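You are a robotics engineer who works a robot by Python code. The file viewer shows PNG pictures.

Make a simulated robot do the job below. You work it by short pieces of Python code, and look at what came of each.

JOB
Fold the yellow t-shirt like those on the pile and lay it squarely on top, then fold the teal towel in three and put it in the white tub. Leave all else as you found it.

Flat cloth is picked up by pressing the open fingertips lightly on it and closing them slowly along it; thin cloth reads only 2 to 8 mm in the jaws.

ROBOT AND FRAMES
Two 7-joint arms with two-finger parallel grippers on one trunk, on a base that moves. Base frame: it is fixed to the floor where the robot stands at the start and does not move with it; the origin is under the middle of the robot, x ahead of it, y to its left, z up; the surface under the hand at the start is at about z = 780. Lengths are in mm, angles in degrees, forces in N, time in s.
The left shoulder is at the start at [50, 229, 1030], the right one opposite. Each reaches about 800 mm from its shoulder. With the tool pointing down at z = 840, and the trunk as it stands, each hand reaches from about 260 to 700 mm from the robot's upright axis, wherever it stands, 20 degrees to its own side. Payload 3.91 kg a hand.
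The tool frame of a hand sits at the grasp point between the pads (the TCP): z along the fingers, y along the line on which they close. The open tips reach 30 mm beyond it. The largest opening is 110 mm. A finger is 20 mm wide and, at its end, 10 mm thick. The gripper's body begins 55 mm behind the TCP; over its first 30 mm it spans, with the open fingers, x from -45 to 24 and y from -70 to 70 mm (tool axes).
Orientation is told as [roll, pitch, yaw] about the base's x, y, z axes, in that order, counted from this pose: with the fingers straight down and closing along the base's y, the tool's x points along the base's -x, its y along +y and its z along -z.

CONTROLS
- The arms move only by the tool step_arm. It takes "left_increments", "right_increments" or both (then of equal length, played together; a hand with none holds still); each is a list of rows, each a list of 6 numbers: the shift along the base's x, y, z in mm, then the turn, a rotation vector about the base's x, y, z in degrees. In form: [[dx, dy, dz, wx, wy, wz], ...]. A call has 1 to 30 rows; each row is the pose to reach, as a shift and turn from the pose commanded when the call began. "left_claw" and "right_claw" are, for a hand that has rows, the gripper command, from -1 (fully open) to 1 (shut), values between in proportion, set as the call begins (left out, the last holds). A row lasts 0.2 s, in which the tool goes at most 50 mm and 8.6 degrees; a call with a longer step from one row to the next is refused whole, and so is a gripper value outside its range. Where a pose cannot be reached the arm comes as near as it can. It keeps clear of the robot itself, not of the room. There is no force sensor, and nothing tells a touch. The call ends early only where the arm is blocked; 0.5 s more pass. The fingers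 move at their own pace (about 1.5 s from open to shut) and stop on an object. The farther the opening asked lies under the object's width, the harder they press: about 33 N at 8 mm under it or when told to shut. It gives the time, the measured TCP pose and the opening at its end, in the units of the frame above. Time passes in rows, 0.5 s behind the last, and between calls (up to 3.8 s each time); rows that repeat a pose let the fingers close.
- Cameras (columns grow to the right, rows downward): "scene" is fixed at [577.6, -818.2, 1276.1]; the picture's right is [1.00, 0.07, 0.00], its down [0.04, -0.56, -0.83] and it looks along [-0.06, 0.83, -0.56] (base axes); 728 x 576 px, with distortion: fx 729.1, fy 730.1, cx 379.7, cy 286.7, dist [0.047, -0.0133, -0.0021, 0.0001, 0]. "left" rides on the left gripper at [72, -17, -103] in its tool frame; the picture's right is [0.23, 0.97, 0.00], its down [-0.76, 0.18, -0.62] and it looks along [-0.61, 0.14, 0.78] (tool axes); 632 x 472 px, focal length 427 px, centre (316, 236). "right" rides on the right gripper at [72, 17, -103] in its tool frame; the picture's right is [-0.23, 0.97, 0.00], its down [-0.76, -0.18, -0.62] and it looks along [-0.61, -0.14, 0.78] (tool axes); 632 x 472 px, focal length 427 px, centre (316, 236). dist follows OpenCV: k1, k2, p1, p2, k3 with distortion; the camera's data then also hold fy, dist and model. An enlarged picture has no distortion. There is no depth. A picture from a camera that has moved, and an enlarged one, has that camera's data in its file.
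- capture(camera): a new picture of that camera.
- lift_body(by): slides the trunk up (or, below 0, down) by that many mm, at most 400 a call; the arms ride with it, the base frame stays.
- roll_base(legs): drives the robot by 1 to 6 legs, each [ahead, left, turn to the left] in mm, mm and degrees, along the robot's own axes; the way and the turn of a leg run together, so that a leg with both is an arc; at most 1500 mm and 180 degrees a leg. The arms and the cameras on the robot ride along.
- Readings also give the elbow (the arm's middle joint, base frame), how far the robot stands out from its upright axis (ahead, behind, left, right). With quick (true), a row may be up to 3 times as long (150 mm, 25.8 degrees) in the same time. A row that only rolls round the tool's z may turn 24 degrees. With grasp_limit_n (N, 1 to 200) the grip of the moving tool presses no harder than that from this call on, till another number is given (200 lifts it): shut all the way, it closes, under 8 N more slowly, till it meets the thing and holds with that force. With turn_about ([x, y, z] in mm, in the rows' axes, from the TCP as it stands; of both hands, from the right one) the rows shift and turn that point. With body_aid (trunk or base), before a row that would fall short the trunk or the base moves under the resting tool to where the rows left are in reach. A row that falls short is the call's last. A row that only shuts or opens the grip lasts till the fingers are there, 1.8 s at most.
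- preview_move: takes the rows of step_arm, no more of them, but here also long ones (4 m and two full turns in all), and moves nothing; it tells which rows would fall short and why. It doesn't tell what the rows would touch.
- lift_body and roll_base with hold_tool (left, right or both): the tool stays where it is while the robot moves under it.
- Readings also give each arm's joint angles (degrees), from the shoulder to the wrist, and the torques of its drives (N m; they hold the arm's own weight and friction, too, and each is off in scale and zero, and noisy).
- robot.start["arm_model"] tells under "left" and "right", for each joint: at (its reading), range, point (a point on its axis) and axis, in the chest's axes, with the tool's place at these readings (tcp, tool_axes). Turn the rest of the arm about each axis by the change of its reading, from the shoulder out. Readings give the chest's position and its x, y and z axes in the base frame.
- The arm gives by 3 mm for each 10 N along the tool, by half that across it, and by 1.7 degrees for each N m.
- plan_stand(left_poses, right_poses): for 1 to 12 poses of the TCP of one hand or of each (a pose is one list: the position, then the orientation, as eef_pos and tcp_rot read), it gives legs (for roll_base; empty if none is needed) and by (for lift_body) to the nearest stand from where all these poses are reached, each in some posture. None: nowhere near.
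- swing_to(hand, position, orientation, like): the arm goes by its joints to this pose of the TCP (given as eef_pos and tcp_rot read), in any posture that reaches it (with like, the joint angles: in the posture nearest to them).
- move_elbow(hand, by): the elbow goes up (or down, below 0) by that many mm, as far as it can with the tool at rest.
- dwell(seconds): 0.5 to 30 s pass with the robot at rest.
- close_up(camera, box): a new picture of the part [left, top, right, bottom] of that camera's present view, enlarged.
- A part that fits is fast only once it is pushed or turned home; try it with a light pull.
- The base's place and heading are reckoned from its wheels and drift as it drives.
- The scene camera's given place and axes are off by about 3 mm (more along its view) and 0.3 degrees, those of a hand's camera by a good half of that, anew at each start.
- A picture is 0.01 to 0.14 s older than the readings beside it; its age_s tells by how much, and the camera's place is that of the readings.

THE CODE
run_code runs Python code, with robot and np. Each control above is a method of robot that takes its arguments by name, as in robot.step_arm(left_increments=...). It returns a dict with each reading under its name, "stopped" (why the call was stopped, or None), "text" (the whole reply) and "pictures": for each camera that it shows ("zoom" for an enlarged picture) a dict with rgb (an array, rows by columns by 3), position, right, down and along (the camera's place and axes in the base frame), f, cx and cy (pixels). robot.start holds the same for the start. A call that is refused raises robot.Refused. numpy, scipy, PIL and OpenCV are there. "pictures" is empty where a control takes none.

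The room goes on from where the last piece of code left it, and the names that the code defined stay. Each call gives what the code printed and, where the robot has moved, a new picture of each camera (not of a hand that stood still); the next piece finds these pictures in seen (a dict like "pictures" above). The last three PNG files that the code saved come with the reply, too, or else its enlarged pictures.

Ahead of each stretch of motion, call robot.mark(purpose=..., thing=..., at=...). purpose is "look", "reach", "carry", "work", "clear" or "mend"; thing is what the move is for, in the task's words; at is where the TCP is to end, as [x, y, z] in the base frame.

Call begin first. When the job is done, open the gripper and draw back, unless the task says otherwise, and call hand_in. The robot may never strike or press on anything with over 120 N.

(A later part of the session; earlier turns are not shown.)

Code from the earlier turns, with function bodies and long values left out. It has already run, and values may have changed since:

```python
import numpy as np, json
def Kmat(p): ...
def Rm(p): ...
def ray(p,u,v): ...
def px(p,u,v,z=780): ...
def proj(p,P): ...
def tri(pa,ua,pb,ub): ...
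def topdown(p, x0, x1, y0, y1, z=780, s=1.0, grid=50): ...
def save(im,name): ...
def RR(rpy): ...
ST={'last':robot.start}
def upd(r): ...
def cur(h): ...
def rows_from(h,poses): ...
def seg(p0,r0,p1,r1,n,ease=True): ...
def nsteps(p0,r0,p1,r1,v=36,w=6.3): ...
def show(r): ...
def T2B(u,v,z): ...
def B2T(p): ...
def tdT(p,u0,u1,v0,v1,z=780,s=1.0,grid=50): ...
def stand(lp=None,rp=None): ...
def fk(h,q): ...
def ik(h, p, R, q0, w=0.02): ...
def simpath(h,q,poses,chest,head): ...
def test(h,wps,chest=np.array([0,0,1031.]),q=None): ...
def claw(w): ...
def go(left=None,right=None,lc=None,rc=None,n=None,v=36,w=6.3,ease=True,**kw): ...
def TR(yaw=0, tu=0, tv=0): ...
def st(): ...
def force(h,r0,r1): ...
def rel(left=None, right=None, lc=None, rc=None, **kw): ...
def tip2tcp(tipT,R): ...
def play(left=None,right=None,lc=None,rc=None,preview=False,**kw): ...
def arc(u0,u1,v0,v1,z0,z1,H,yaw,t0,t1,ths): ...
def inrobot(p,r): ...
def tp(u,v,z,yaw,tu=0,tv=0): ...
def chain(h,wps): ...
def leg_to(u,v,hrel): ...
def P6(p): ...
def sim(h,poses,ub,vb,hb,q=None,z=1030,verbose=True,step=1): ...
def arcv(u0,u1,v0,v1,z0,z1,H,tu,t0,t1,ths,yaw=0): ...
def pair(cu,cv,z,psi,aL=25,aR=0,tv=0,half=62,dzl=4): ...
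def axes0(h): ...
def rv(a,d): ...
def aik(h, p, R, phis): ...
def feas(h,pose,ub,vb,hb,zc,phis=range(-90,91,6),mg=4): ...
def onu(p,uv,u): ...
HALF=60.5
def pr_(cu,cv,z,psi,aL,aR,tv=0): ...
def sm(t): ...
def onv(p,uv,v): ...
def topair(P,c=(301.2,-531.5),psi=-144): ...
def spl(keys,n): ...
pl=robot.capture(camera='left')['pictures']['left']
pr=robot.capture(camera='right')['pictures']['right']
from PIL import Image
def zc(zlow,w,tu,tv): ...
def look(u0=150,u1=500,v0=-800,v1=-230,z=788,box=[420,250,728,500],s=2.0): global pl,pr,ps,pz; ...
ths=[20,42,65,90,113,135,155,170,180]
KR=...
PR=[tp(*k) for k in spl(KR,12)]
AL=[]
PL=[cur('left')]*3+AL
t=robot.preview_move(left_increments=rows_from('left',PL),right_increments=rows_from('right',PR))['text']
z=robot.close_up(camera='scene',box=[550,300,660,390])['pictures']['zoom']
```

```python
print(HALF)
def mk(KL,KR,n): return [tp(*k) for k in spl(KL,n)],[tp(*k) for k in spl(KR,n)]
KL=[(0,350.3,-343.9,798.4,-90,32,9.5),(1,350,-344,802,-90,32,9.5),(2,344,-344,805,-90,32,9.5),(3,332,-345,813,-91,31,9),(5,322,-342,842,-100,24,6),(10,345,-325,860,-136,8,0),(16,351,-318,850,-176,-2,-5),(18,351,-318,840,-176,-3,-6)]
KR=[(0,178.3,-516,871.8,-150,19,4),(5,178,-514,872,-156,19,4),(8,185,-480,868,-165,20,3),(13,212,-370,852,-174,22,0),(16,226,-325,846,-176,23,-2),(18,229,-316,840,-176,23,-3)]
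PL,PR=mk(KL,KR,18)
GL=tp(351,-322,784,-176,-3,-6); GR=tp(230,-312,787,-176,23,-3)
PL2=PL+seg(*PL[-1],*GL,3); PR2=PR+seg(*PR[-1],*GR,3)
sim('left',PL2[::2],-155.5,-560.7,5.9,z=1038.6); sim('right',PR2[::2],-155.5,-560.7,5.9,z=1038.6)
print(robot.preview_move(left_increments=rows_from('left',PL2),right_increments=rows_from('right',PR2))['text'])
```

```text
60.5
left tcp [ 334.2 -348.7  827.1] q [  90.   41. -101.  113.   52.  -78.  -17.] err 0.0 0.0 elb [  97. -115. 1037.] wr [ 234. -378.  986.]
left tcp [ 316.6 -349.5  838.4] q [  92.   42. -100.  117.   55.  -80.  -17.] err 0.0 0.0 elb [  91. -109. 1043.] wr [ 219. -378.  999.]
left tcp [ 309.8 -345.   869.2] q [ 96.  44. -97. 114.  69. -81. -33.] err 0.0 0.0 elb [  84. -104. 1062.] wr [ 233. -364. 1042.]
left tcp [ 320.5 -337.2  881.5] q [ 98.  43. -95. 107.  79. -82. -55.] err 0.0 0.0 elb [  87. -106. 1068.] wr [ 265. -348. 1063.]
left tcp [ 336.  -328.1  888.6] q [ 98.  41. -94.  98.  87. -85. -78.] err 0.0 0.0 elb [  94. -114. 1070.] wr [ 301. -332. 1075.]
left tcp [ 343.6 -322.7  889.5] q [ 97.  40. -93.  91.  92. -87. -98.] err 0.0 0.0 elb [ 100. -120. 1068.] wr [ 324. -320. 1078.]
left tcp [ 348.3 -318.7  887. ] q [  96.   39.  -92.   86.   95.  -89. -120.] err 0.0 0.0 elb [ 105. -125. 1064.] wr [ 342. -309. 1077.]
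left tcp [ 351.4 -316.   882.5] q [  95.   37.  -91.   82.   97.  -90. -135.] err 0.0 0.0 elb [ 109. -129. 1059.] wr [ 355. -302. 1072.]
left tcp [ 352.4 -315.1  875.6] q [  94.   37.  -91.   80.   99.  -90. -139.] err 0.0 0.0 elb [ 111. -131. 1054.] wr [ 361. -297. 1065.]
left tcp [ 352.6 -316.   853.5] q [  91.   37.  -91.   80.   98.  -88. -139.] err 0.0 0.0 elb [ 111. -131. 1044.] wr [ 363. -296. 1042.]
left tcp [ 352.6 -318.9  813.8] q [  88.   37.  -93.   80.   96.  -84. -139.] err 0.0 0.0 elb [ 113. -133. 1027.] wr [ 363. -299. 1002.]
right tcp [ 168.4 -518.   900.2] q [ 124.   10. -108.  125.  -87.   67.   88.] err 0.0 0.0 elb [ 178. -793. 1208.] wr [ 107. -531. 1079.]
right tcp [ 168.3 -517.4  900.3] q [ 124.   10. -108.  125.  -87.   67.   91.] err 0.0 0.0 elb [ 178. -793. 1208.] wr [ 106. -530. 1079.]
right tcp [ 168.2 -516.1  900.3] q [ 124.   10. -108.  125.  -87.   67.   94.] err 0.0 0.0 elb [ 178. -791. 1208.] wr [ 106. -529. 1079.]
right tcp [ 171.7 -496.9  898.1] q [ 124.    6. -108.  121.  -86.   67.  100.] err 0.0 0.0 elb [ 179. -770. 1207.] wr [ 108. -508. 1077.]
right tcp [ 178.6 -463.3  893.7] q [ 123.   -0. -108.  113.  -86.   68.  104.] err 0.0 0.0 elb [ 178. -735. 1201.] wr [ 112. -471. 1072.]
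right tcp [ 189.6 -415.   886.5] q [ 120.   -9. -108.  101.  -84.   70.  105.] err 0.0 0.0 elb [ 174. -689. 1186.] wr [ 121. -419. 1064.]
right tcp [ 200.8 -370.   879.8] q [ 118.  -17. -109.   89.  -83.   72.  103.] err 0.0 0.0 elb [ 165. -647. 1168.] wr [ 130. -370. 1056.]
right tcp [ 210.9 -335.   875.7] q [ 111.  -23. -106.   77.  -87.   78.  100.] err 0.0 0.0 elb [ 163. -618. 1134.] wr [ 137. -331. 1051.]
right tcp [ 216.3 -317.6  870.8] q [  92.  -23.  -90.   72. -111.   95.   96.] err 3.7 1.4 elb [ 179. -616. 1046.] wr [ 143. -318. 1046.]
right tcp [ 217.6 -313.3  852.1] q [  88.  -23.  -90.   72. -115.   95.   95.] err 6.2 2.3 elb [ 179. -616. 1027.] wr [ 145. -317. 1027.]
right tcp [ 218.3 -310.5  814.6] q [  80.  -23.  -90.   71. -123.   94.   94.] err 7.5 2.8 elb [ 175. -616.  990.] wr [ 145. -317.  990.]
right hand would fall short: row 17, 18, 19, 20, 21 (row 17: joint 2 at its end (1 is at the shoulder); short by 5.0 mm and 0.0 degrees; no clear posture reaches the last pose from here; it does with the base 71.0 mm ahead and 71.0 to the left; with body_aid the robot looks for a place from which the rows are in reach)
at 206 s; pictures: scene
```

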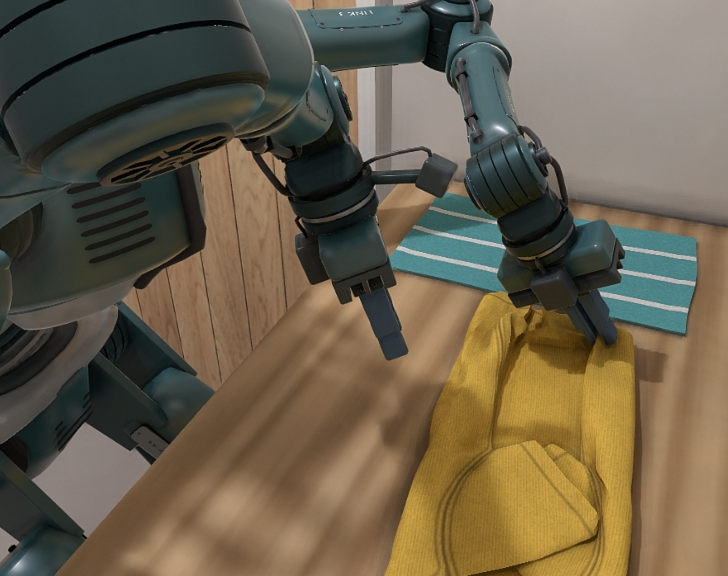

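```python
KL=[(0,350.3,-343.9,798.4,-90,32,9.5),(1,350,-344,802,-90,32,9.5),(2,344,-344,805,-90,32,9.5),(3,332,-345,813,-91,31,9),(5,322,-343,842,-100,24,7),(10,340,-335,858,-136,9,3),(16,349,-329,850,-175,0,-2),(17,349,-329,848,-176,0,-2)]
KR=[(0,178.3,-516,871.8,-150,19,4),(3,190,-535,876,-143,17,4),(9,255,-630,888,-114,8,2),(15,308,-708,882,-88,0,0),(17,312,-714,878,-86,0,0)]
PL,PR=mk(KL,KR,17)
sim('left',PL[::3],-155.5,-560.7,5.9,z=1038.6); sim('right',PR[::4],-155.5,-560.7,5.9,z=1038.6)
t=robot.preview_move(left_increments=rows_from('left',PL),right_increments=rows_from('right',PR))['text']; print(t)
if t.startswith('every row'):
    robot.mark(purpose='reach',thing='yellow t-shirt (hem and shoulders, to slide it toward the pile)',at=[float(x) for x in PR[-1][0]])
    r=play(left=PL,right=PR,lc=26,rc=100); st(); look()
    save(tdT(pr,190,440,-820,-600,z=790,s=3,grid=50),'a.png')
```

```text
left tcp [ 334.2 -348.7  827.1] q [  90.   41. -101.  113.   52.  -78.  -17.] err 0.0 0.0 elb [  97. -115. 1037.] wr [ 234. -378.  986.]
left tcp [ 311.1 -348.3  854.8] q [ 94.  43. -98. 116.  61. -81. -23.] err 0.0 0.0 elb [  88. -107. 1054.] wr [ 222. -374. 1021.]
left tcp [ 318.4 -342.7  880.3] q [ 98.  42. -96. 107.  78. -84. -53.] err 0.0 0.0 elb [  92. -112. 1070.] wr [ 262. -360. 1061.]
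left tcp [ 335.3 -336.6  887.6] q [ 98.  39. -94.  96.  87. -87. -84.] err 0.0 0.0 elb [ 103. -124. 1072.] wr [ 306. -346. 1075.]
left tcp [ 344.5 -331.   885.2] q [  96.   37.  -93.   88.   93.  -89. -114.] err 0.0 0.0 elb [ 110. -131. 1067.] wr [ 335. -331. 1075.]
left tcp [ 349. -328.  880.] q [  95.   36.  -92.   84.   95.  -90. -133.] err 0.0 0.0 elb [ 113. -135. 1061.] wr [ 349. -321. 1070.]
right tcp [ 171.3 -522.5  901.4] q [ 124.   12. -108.  125.  -87.   67.   85.] err 0.0 0.0 elb [ 179. -800. 1207.] wr [ 111. -535. 1081.]
right tcp [ 199.9 -562.8  909.5] q [ 123.   22. -110.  125.  -83.   68.   59.] err 0.0 0.0 elb [ 177. -857. 1193.] wr [ 152. -575. 1093.]
right tcp [ 250.8 -631.   917.7] q [ 120.   36. -111.  119.  -77.   74.   18.] err 0.0 0.0 elb [ 163. -926. 1165.] wr [ 224. -638. 1106.]
right tcp [ 295.2 -690.4  914.8] q [ 117.   43. -111.  108.  -73.   81.  -19.] err 0.0 0.0 elb [ 154. -957. 1140.] wr [ 290. -692. 1105.]
right tcp [ 312. -714.  908.] q [ 115.   45. -112.  105.  -74.   83.  -33.] err 0.0 0.0 elb [ 151. -966. 1131.] wr [ 312. -714. 1098.]
every row is in reach
left tcp [ 349.6 -327.4  878. ] tip [ 349.7 -328.4  848. ] rot [   2.     0.  -175.8] w 26.2 elb [ 112.3 -133.8 1062.5] q [  96.   36.  -93.   84.   96.  -89. -134.]
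right tcp [ 310.9 -713.7  905.1] tip [ 310.9 -713.5  875.1] rot [  0.    0.3 -86.1] w 99.8 elb [ 151.2 -965.8 1131.2] q [ 116.   45. -112.  105.  -74.   82.  -33.]
stopped None clock 209.8 chest [-155.4 -560.5 1038.9]
at 210 s; pictures: scene, right, left, td.png, z.png, a.png
```

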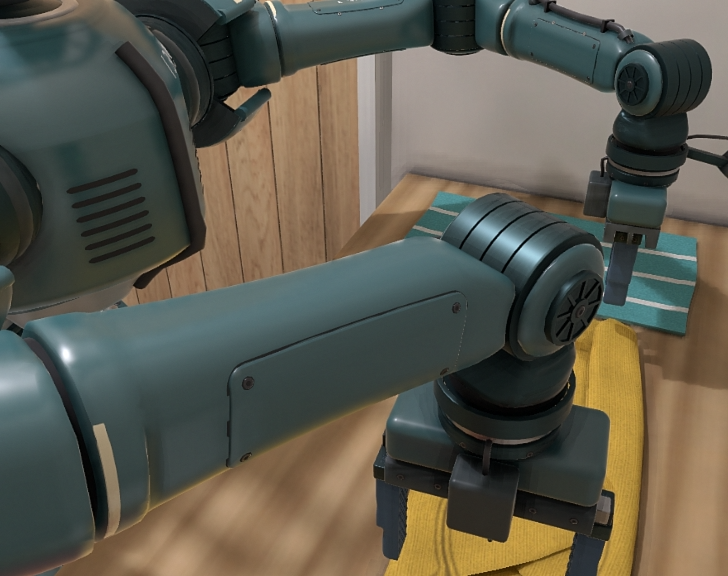

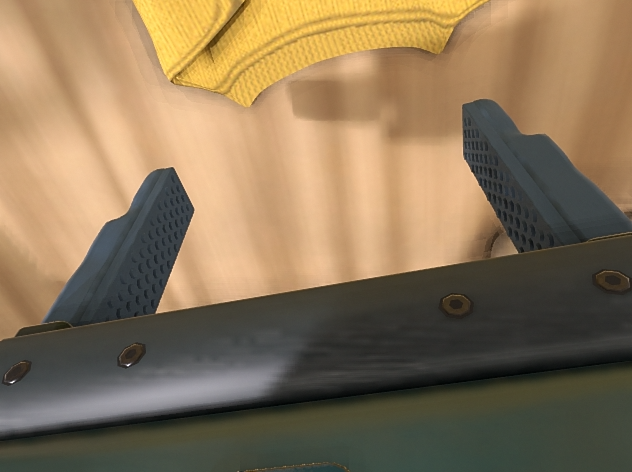

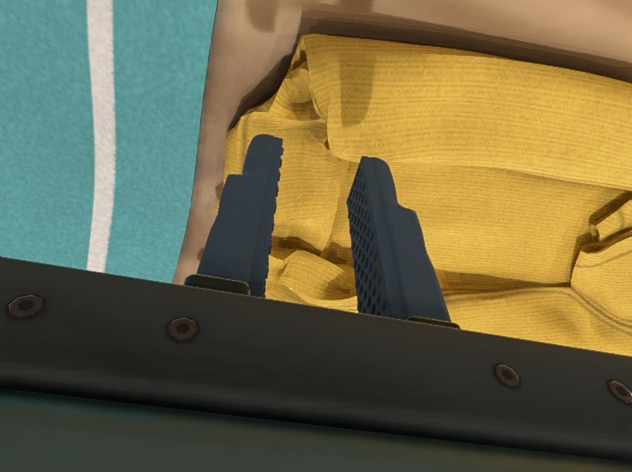

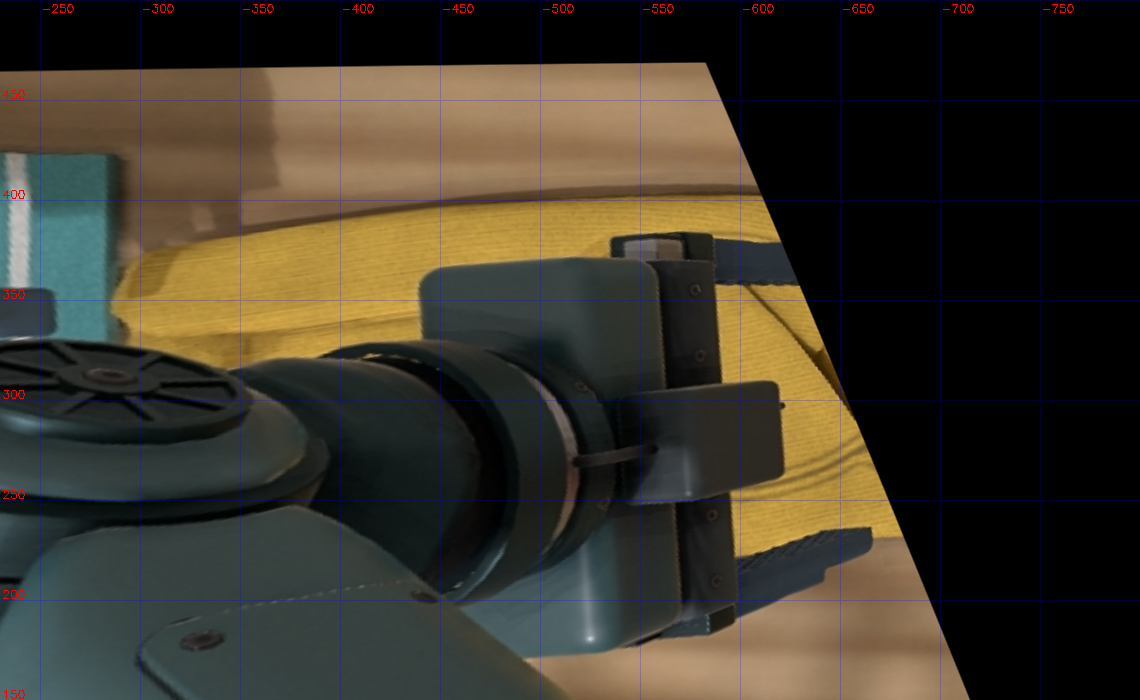

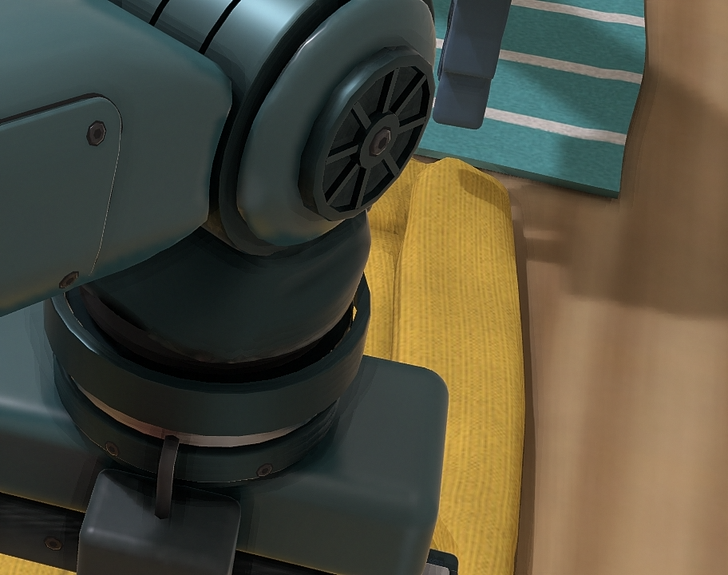

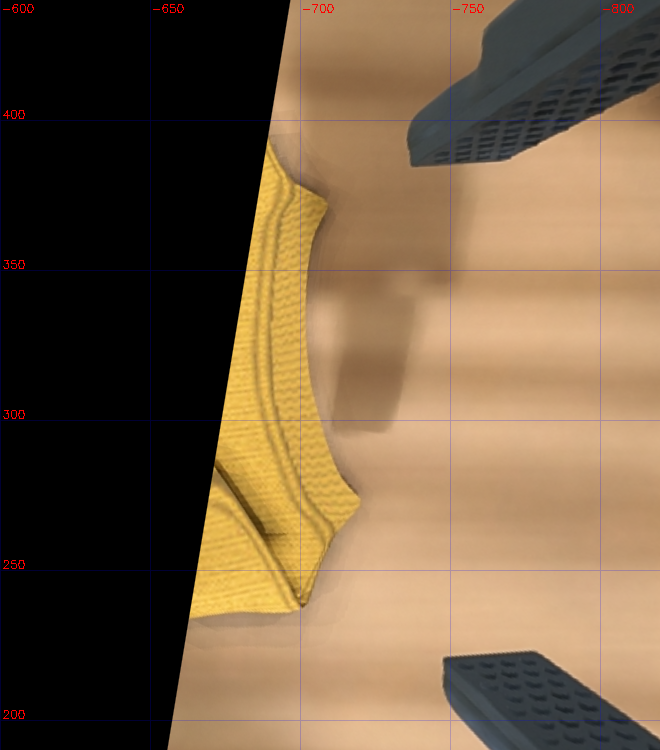

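```python
save(tdT(pl,170,430,-560,-240,z=789,s=3,grid=50),'a.png')
z=robot.close_up(camera='left',box=[180,10,440,205])['pictures']['zoom']; Image.fromarray(z['rgb']).save('b.png')
for uv in [(250,107),(440,54),(172,82)]: print(B2T(px(pr,*uv,z=784)))
```

```text
[ 272.9 -722.5  784. ]
[ 374.2 -711.4  784. ]
[ 236.1 -702.9  784. ]
at 210 s; pictures: a.png, b.png
```

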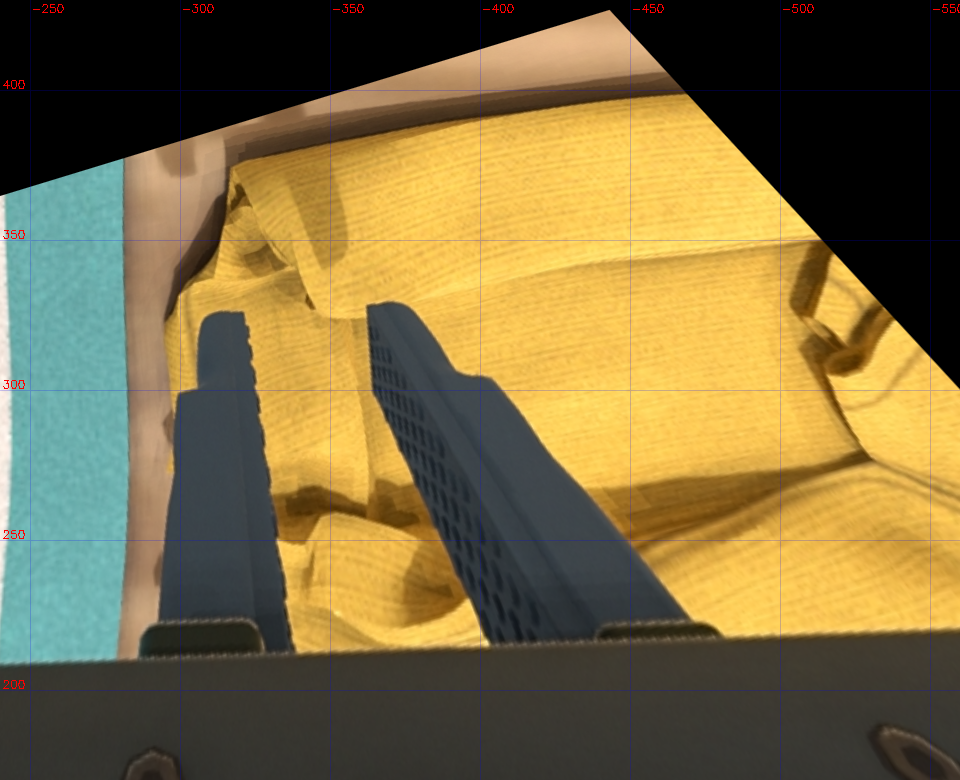

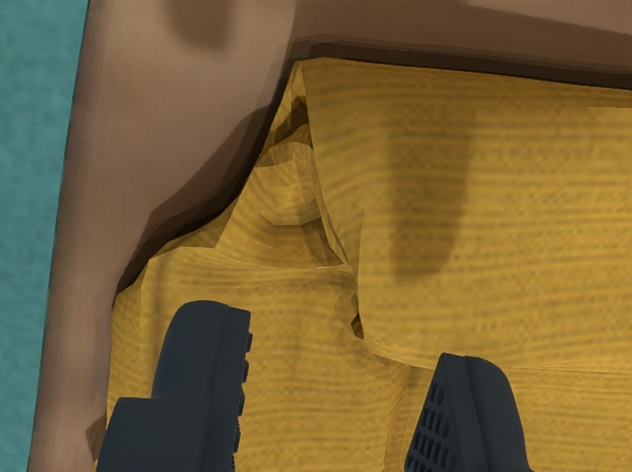

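```python
r0=ST['last']
GL=tp(354,-332,782,-176,0,-6); GR=tp(319,-662,783,-84,0,0)
PL=[tp(*k) for k in spl([(0,349.7,-328.4,848,-176,0,-2),(3,353,-331,815,-176,0,-5),(5,354,-332,793,-176,0,-6),(7,354,-332,782,-176,0,-6)],7)]
PR=[tp(*k) for k in spl([(0,311,-713.5,875,-86,0,0),(3,317,-672,825,-84.5,0,0),(5,319,-662,796,-84,0,0),(7,319,-662,783,-84,0,0)],7)]
robot.mark(purpose='reach',thing='yellow t-shirt (hem far corner, shoulders)',at=[float(x) for x in PL[-1][0]])
r=play(left=PL,right=PR,lc=46,rc=100); st()
print(force('left',r0,r),force('right',r0,r))
```

```text
left tcp [ 353.1 -328.9  813.8] tip [ 353.2 -332.   784. ] rot [   6.    -0.2 -176.2] w 46.1 elb [ 113.9 -131.2 1031.2] q [  89.   37.  -95.   83.   94.  -81. -136.]
right tcp [ 318.8 -662.6  816. ] tip [ 318.8 -662.7  786. ] rot [  0.   -0.1 -84.2] w 99.8 elb [ 193.6 -917.  1098.5] q [ 105.   35. -116.  100.  -80.   71.  -29.]
stopped None clock 211.5 chest [-155.6 -560.6 1038.6]
[-0.6  0.4  2.9] [ 3.8  4.2 -4.1]
at 211 s; pictures: scene, right, left
```

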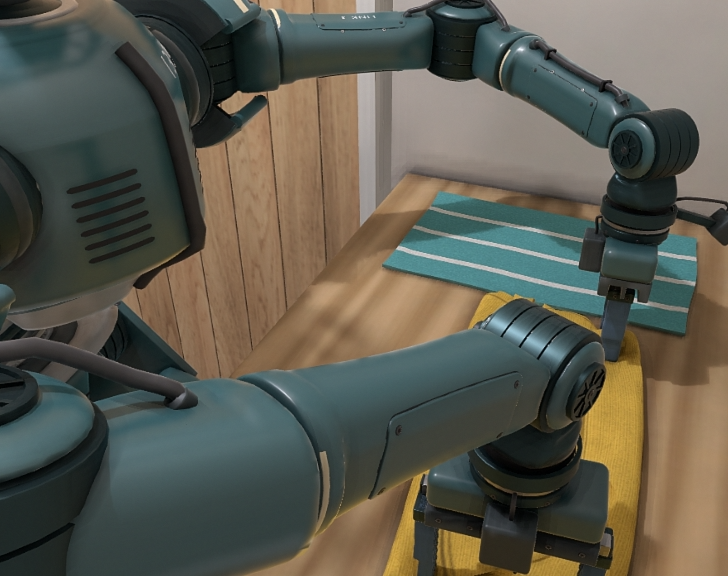

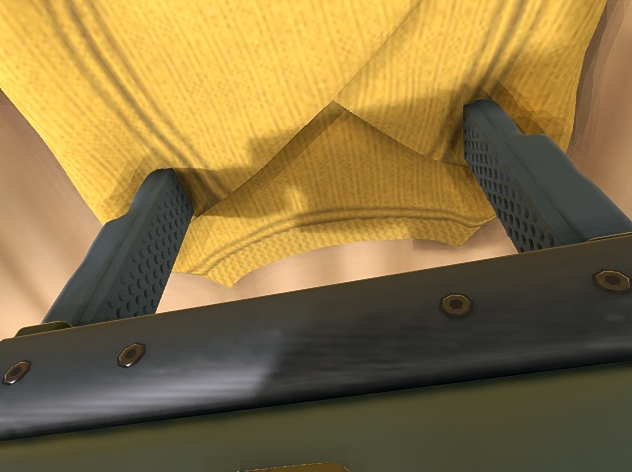

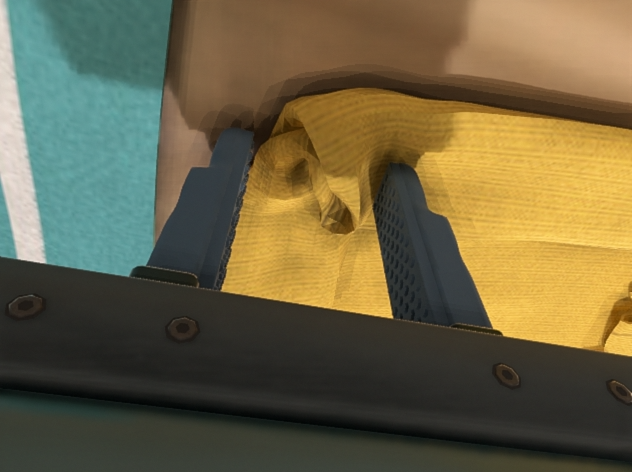

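```python
r0=ST['last']
robot.mark(purpose='reach',thing='yellow t-shirt (pinch hem far corner)',at=[float(x) for x in tp(354,-351,785,-176,0,-6)[0]])
r1=rel(left=[[0.4,-6.5,-1.5]],right=[[0,0,-1.5]],lc=32); st(); print(force('left',r0,r1),force('right',r0,r1))
r2=rel(left=[[0.4,-6.5,-0.5]],lc=18); 
r3=rel(left=[[0.4,-6,0.5],[0.4,-6,0.5]],lc=0); st(); print(force('left',r0,r3))
```

```text
left tcp [ 354.  -337.1  815.3] tip [ 354.1 -340.2  785.5] rot [   5.9   -0.2 -176.2] w 30.8 elb [ 115.4 -134.7 1031.6] q [  89.   36.  -95.   83.   94.  -81. -136.]
right tcp [ 319.  -662.9  814.2] tip [ 319.  -662.9  784.2] rot [  0.   -0.1 -84.2] w 99.8 elb [ 191.9 -912.5 1098.4] q [ 105.   34. -116.  100.  -80.   71.  -29.]
stopped None clock 212.2 chest [-156.  -560.6 1038.6]
[ 2.4 -0.9  2.9] [-1.8 -1.   2.2]
left tcp [ 357.5 -349.   816. ] tip [ 357.5 -352.   786.1] rot [   5.7   -0.3 -176.1] w 7.5 elb [ 123.1 -144.6 1034.1] q [  89.   34.  -94.   82.   94.  -81. -134.]
right tcp [ 318.8 -662.8  814.3] tip [ 318.8 -662.9  784.3] rot [  0.   -0.1 -84.2] w 99.8 elb [ 191.9 -912.5 1098.4] q [ 105.   34. -116.  100.  -80.   71.  -29.]
stopped None clock 213.6 chest [-156.1 -561.  1039.8]
[0.1 1.  4.1]
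at 214 s; pictures: scene, left
```

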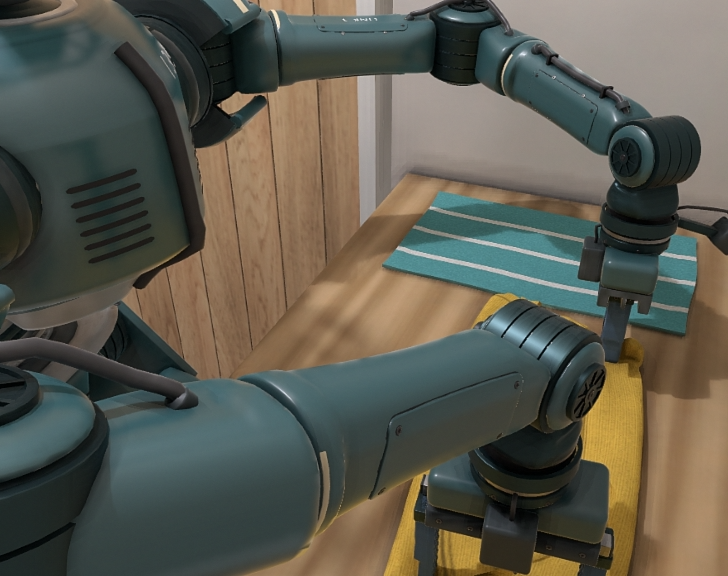

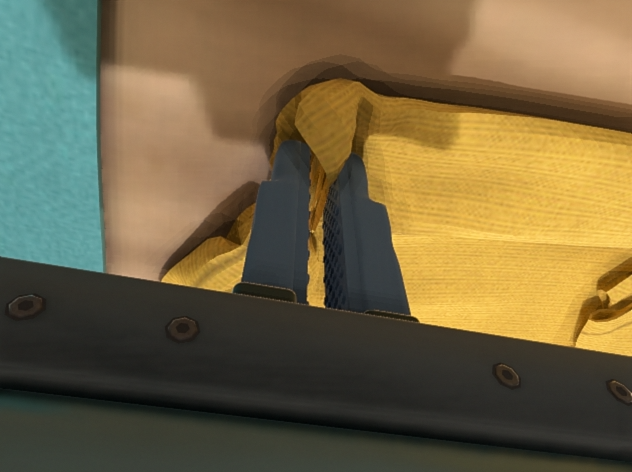

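```python
def rigid(pt,s,c0=np.array([323.5,-717.]),c1=np.array([240.,-860.]),dth=-2.8):
    a=np.radians(dth*s); Rm=np.array([[np.cos(a),-np.sin(a)],[np.sin(a),np.cos(a)]])
    return c0+(c1-c0)*s+Rm@(np.array(pt)-c0)
ss=[0]+[sm(i/9) for i in range(1,10)]
PL=[tp(*rigid((357.5,-352),s),786+4*min(1,4*s+0.3),-176.1-2.8*s,0,-5.7+4*s) for s in ss]
PR=[tp(*rigid((318.8,-662.9),s),781.8,-84.2-2.8*s,0,0) for s in ss]
sim('left',PL[-1:],-156,-561,5.9,z=1039); sim('right',PR[-1:],-156,-561,5.9,z=1039)
t=robot.preview_move(left_increments=rows_from('left',PL),right_increments=rows_from('right',PR))['text']; print(t)
if t.startswith('every row'):
    robot.mark(purpose='carry',thing='yellow t-shirt (slide it next to the pile)',at=[float(x) for x in PR[-1][0]])
    r=play(left=PL,right=PR); st(); look(u0=100,u1=420,v0=-900,v1=-380,box=None)
```

```text
left tcp [ 291.8 -496.2  820. ] q [  90.   18.  -96.   92.   91.  -83. -111.] err 0.0 0.0 elb [ 162. -221. 1040.] wr [ 292. -491. 1010.]
right tcp [ 237.9 -805.7  811.8] q [ 112.   67. -124.  124.  -90.   75.  -33.] err 0.0 0.0 elb [   77. -1047.  1082.] wr [ 238. -806. 1002.]
every row is in reach
left tcp [ 290.8 -495.   816.8] tip [ 291.  -496.2  786.8] rot [   2.2    0.3 -178.8] w 7.2 elb [ 160.3 -217.2 1036. ] q [  90.   18.  -96.   93.   90.  -82. -110.]
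right tcp [ 238.  -804.6  814.9] tip [ 238.  -804.3  784.9] rot [  0.1   0.5 -86.7] w 99.8 elb [   78.2 -1049.   1081. ] q [ 113.   67. -124.  124.  -89.   74.  -34.]
stopped None clock 216.0 chest [-156.  -560.6 1039.8]
at 216 s; pictures: scene, right, left, td.png
```

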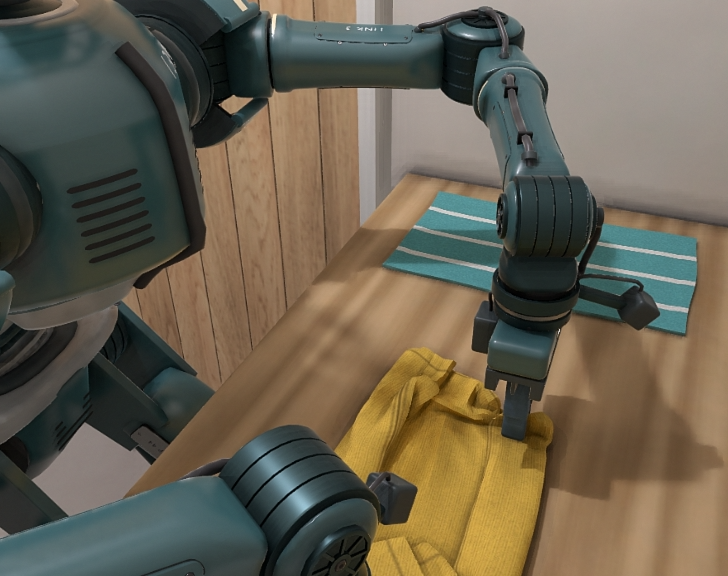

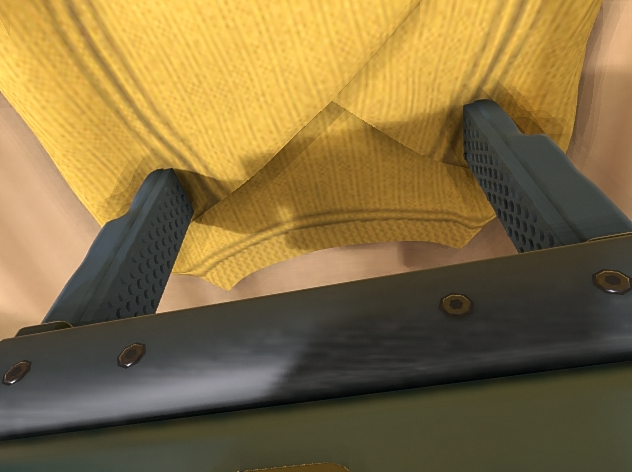

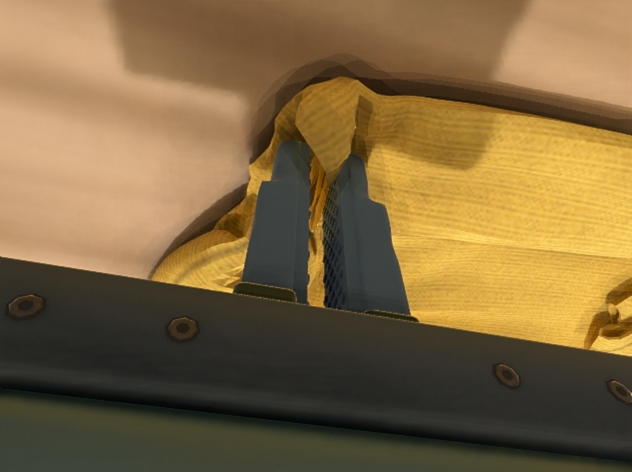

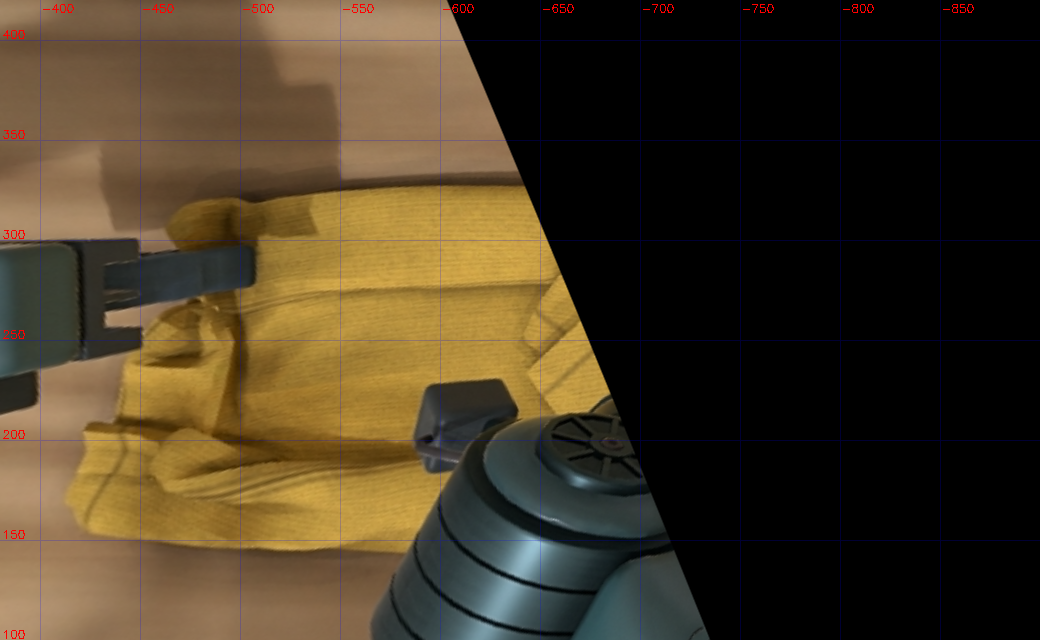

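```python
pz=robot.close_up(camera='scene',box=[350,320,580,502])['pictures']['zoom']; Image.fromarray(pz['rgb']).save('z.png')
save(tdT(pz,120,350,-600,-380,z=786,s=4,grid=25),'a.png')
KR=[(0,238,-804.3,784.9,-86.7,0,0),(1,238,-804,800,-87,0,0),(3,230,-785,835,-95,2,0),(8,195,-630,862,-130,10,0),(13,172,-475,852,-165,17,-2),(15,170,-448,838,-177,18,-3),(16,170,-445,828,-179,18,-4)]
PR=[tp(*k) for k in spl(KR,16)]
GR=tp(171,-443,787,-179,18,-5)
sim('right',PR[1::2]+[GR],-156,-561,5.9,z=1039)
print(robot.preview_move(right_increments=rows_from('right',PR+seg(*PR[-1],*GR,3)))['text'])
```

```text
right tcp [ 234.9 -797.7  849.3] q [ 117.   67. -121.  125.  -85.   79.  -29.] err 0.0 0.0 elb [   73. -1047.  1093.] wr [ 233. -798. 1039.]
right tcp [ 222.4 -765.2  873.5] q [ 120.   63. -118.  130.  -84.   79.  -10.] err 0.0 0.0 elb [   86. -1035.  1110.] wr [ 211. -765. 1063.]
right tcp [ 205.5 -700.4  886.6] q [ 120.   50. -115.  133.  -83.   76.   20.] err 0.0 0.0 elb [ 128. -989. 1139.] wr [ 183. -700. 1075.]
right tcp [ 189.8 -630.   891.5] q [ 120.   34. -111.  131.  -83.   73.   49.] err 0.0 0.0 elb [ 167. -917. 1166.] wr [ 157. -630. 1079.]
right tcp [ 176.8 -561.4  889.3] q [ 119.   18. -108.  126.  -84.   72.   74.] err 0.0 0.0 elb [ 189. -835. 1181.] wr [ 133. -560. 1074.]
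right tcp [ 166.2 -496.8  884. ] q [ 119.    4. -107.  117.  -84.   73.   94.] err 0.0 0.0 elb [ 190. -757. 1185.] wr [ 114. -492. 1067.]
right tcp [ 161.5 -456.9  874.8] q [ 118.   -5. -107.  110.  -84.   73.  109.] err 0.0 0.0 elb [ 184. -711. 1180.] wr [ 104. -449. 1056.]
right tcp [ 160.7 -442.9  856.5] q [ 117.   -9. -109.  106.  -84.   73.  116.] err 0.0 0.0 elb [ 182. -687. 1170.] wr [ 102. -430. 1037.]
right tcp [ 161.7 -440.4  815.4] q [ 113.  -13. -114.  104.  -88.   71.  118.] err 0.0 0.0 elb [ 185. -670. 1148.] wr [ 103. -424.  995.]
every row is in reach
at 216 s; pictures: scene, z.png, a.png
```

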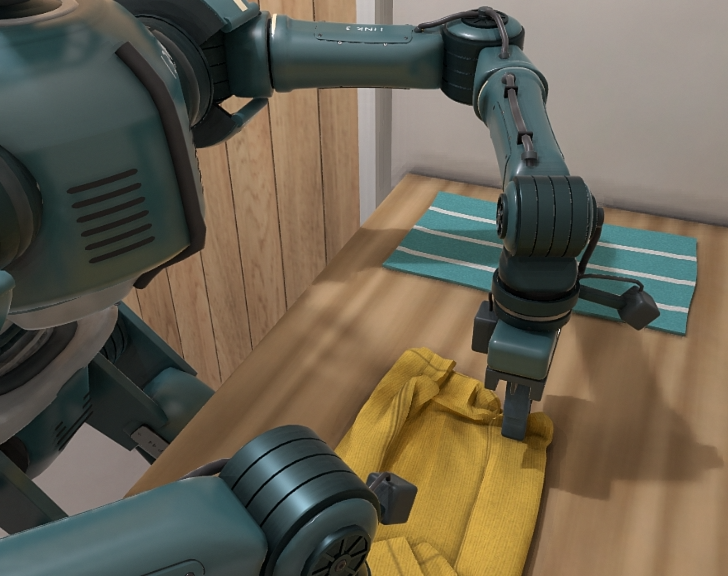

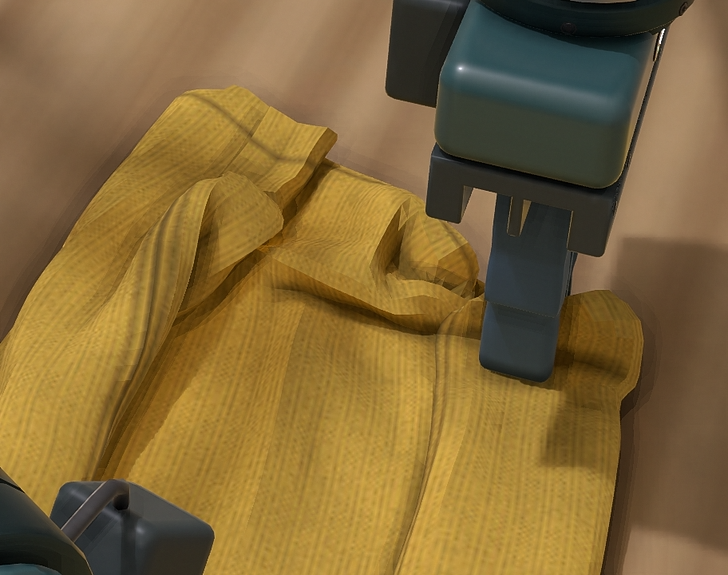

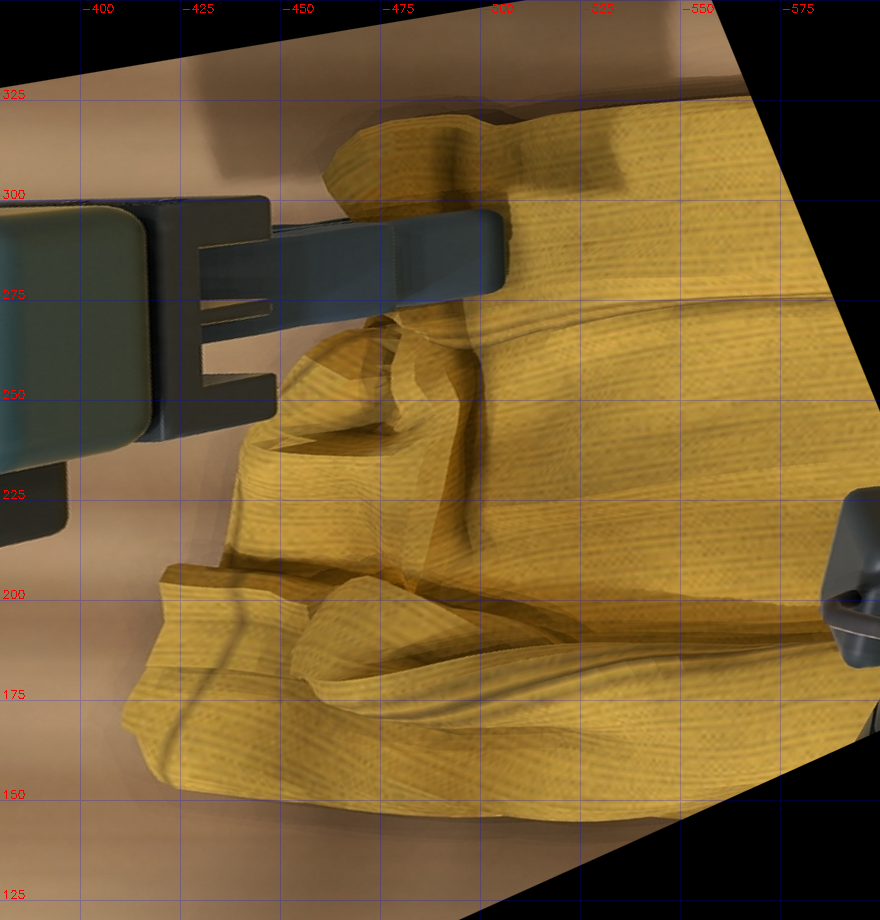

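```python
robot.mark(purpose='reach',thing='yellow t-shirt (hem near corner)',at=[float(x) for x in GR[0]])
r=play(right=PR,rc=100) if False else None
# keep the fingers wide until they are off the cloth: narrow only after the lift
r=play(right=PR[:2],rc=100) if False else None
# one flowing call: opening is set on the way down in the next call
r=play(right=PR); st(); look(u0=100,u1=420,v0=-750,v1=-380,box=None)
save(tdT(pr,110,330,-560,-370,z=787,s=4,grid=25),'a.png')
```

```text
left tcp [ 290.9 -495.3  816.7] tip [ 291.1 -496.4  786.7] rot [   2.2    0.2 -178.8] w 7.2 elb [ 160.4 -218.4 1035.7] q [  90.   18.  -96.   93.   90.  -82. -110.]
right tcp [ 164.  -444.4  851.3] tip [ 173.1 -446.2  822.8] rot [   4.    17.5 -178.5] w 99.8 elb [ 185.7 -687.6 1164.9] q [ 116.   -9. -110.  106.  -85.   73.  116.]
stopped None clock 219.6 chest [-155.8 -559.5 1039.7]
at 220 s; pictures: scene, right, td.png, a.png
```

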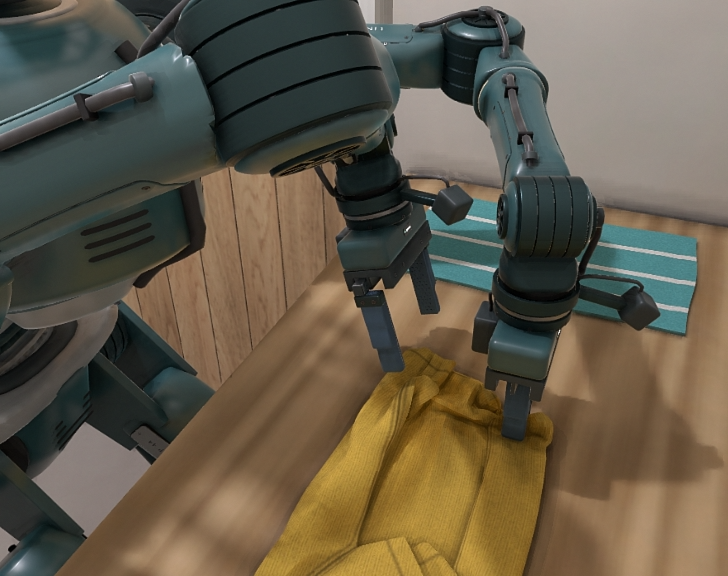

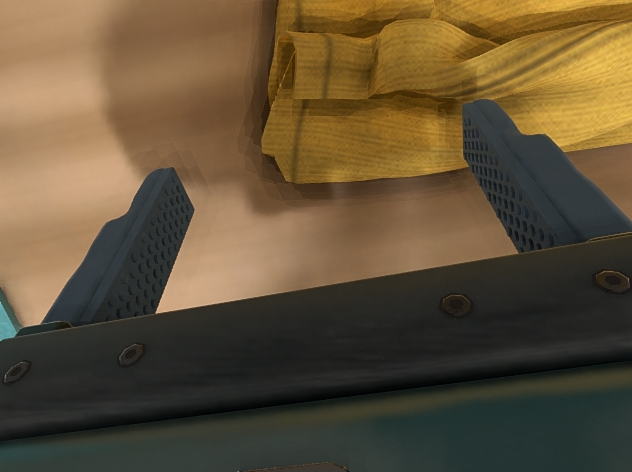

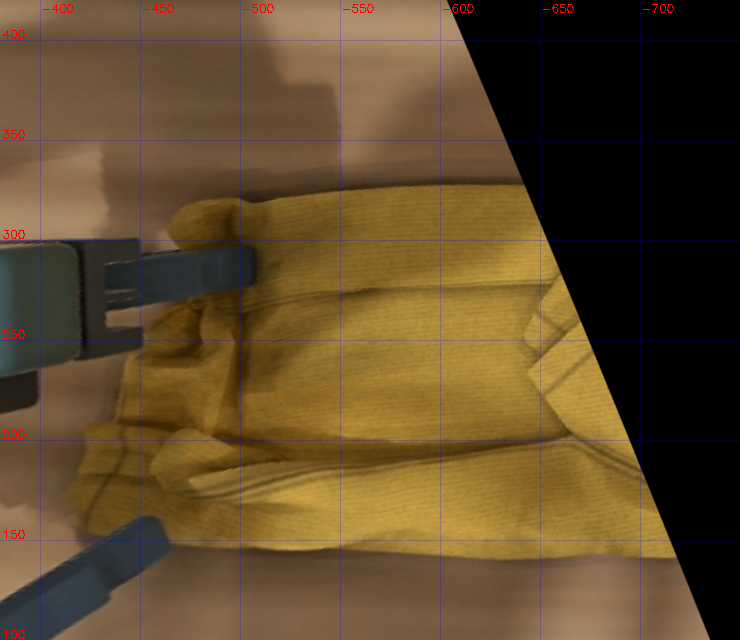

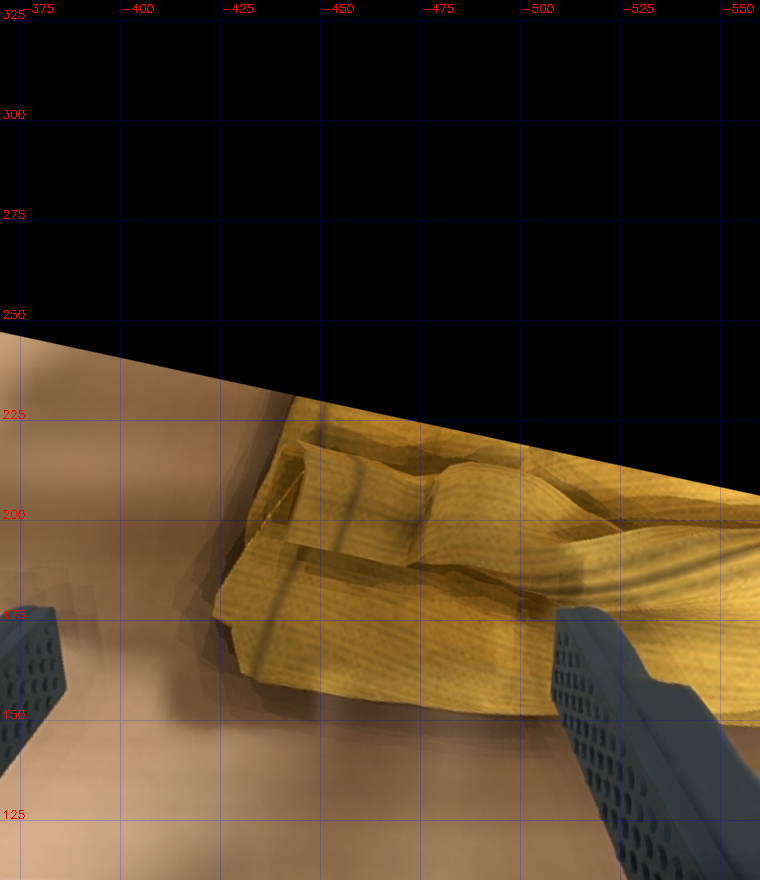

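```python
PR=[tp(*k) for k in spl([(0,173.1,-446.2,822.8,-178.5,17.5,-4),(2,176,-443,812,-179,18,-5),(4,178,-442,796,-179,18,-5),(6,178,-442,784.5,-179,18,-5)],6)]
r=play(right=PR,rc=46); st(); r0=r
```

```text
left tcp [ 290.8 -495.3  816.7] tip [ 291.  -496.5  786.7] rot [   2.2    0.3 -178.8] w 7.2 elb [ 161.6 -214.3 1037.6] q [  90.   18.  -96.   93.   90.  -82. -110.]
right tcp [ 166.5 -437.8  813.9] tip [ 175.8 -440.4  785.5] rot [   5.6   18.1 -178. ] w 46.1 elb [ 189.9 -668.5 1146.4] q [ 112.  -12. -114.  103.  -88.   71.  118.]
stopped None clock 221.4 chest [-156.  -559.7 1039.8]
at 221 s; pictures: scene, right
```

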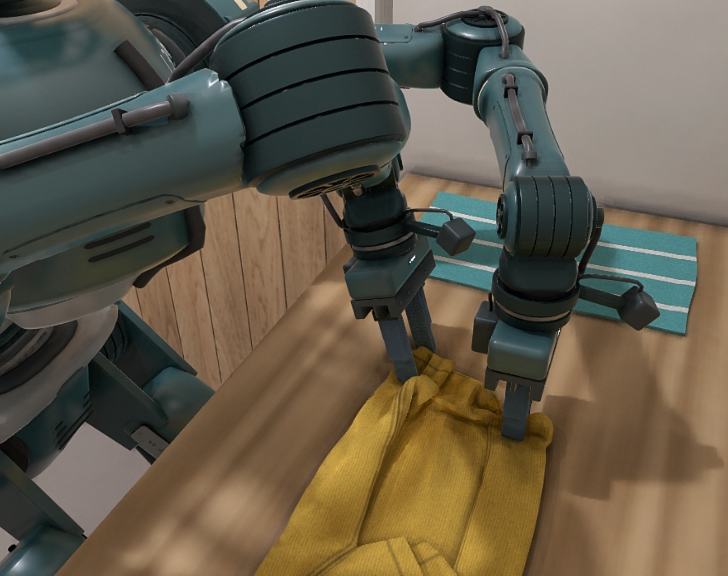

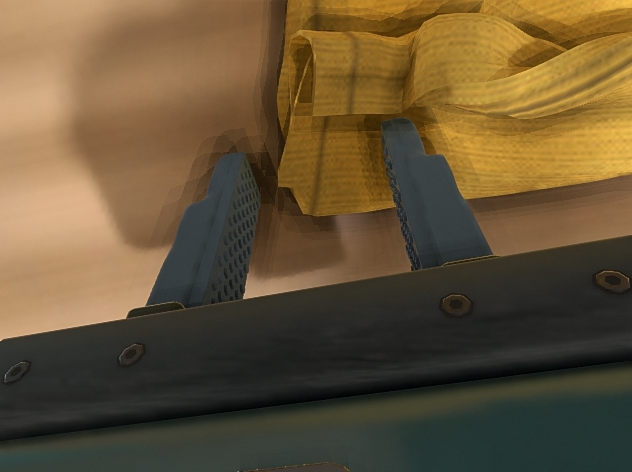

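```python
robot.mark(purpose='reach',thing='yellow t-shirt (pinch hem near corner)',at=[float(x) for x in tp(177,-461,785,-178,18,-5)[0]])
r1=rel(right=[[0.7,-7,-1.5]],rc=32); print(force('right',r0,r1))
r2=rel(right=[[0.7,-7,-1]],rc=18); 
r3=rel(right=[[0.4,-6,0],[0.4,-6,0]],rc=0); st(); print(force('right',r0,r3))
look(u0=100,u1=420,v0=-750,v1=-380,box=[350,320,580,502])
```

```text
[ 0.2 -1.8 -0.3]
left tcp [ 290.8 -495.2  816.7] tip [ 291.  -496.4  786.7] rot [   2.2    0.3 -178.8] w 7.2 elb [ 161.6 -214.3 1037.6] q [  90.   18.  -96.   93.   90.  -82. -110.]
right tcp [ 168.4 -458.3  815. ] tip [ 177.7 -460.9  786.6] rot [   5.5   17.9 -178.1] w 5.4 elb [ 194.7 -685.  1148.4] q [ 113.   -9. -114.  107.  -89.   70.  118.]
stopped None clock 223.6 chest [-156.2 -559.5 1039.8]
[1.  0.8 5.2]
at 224 s; pictures: scene, right, td.png, z.png
```

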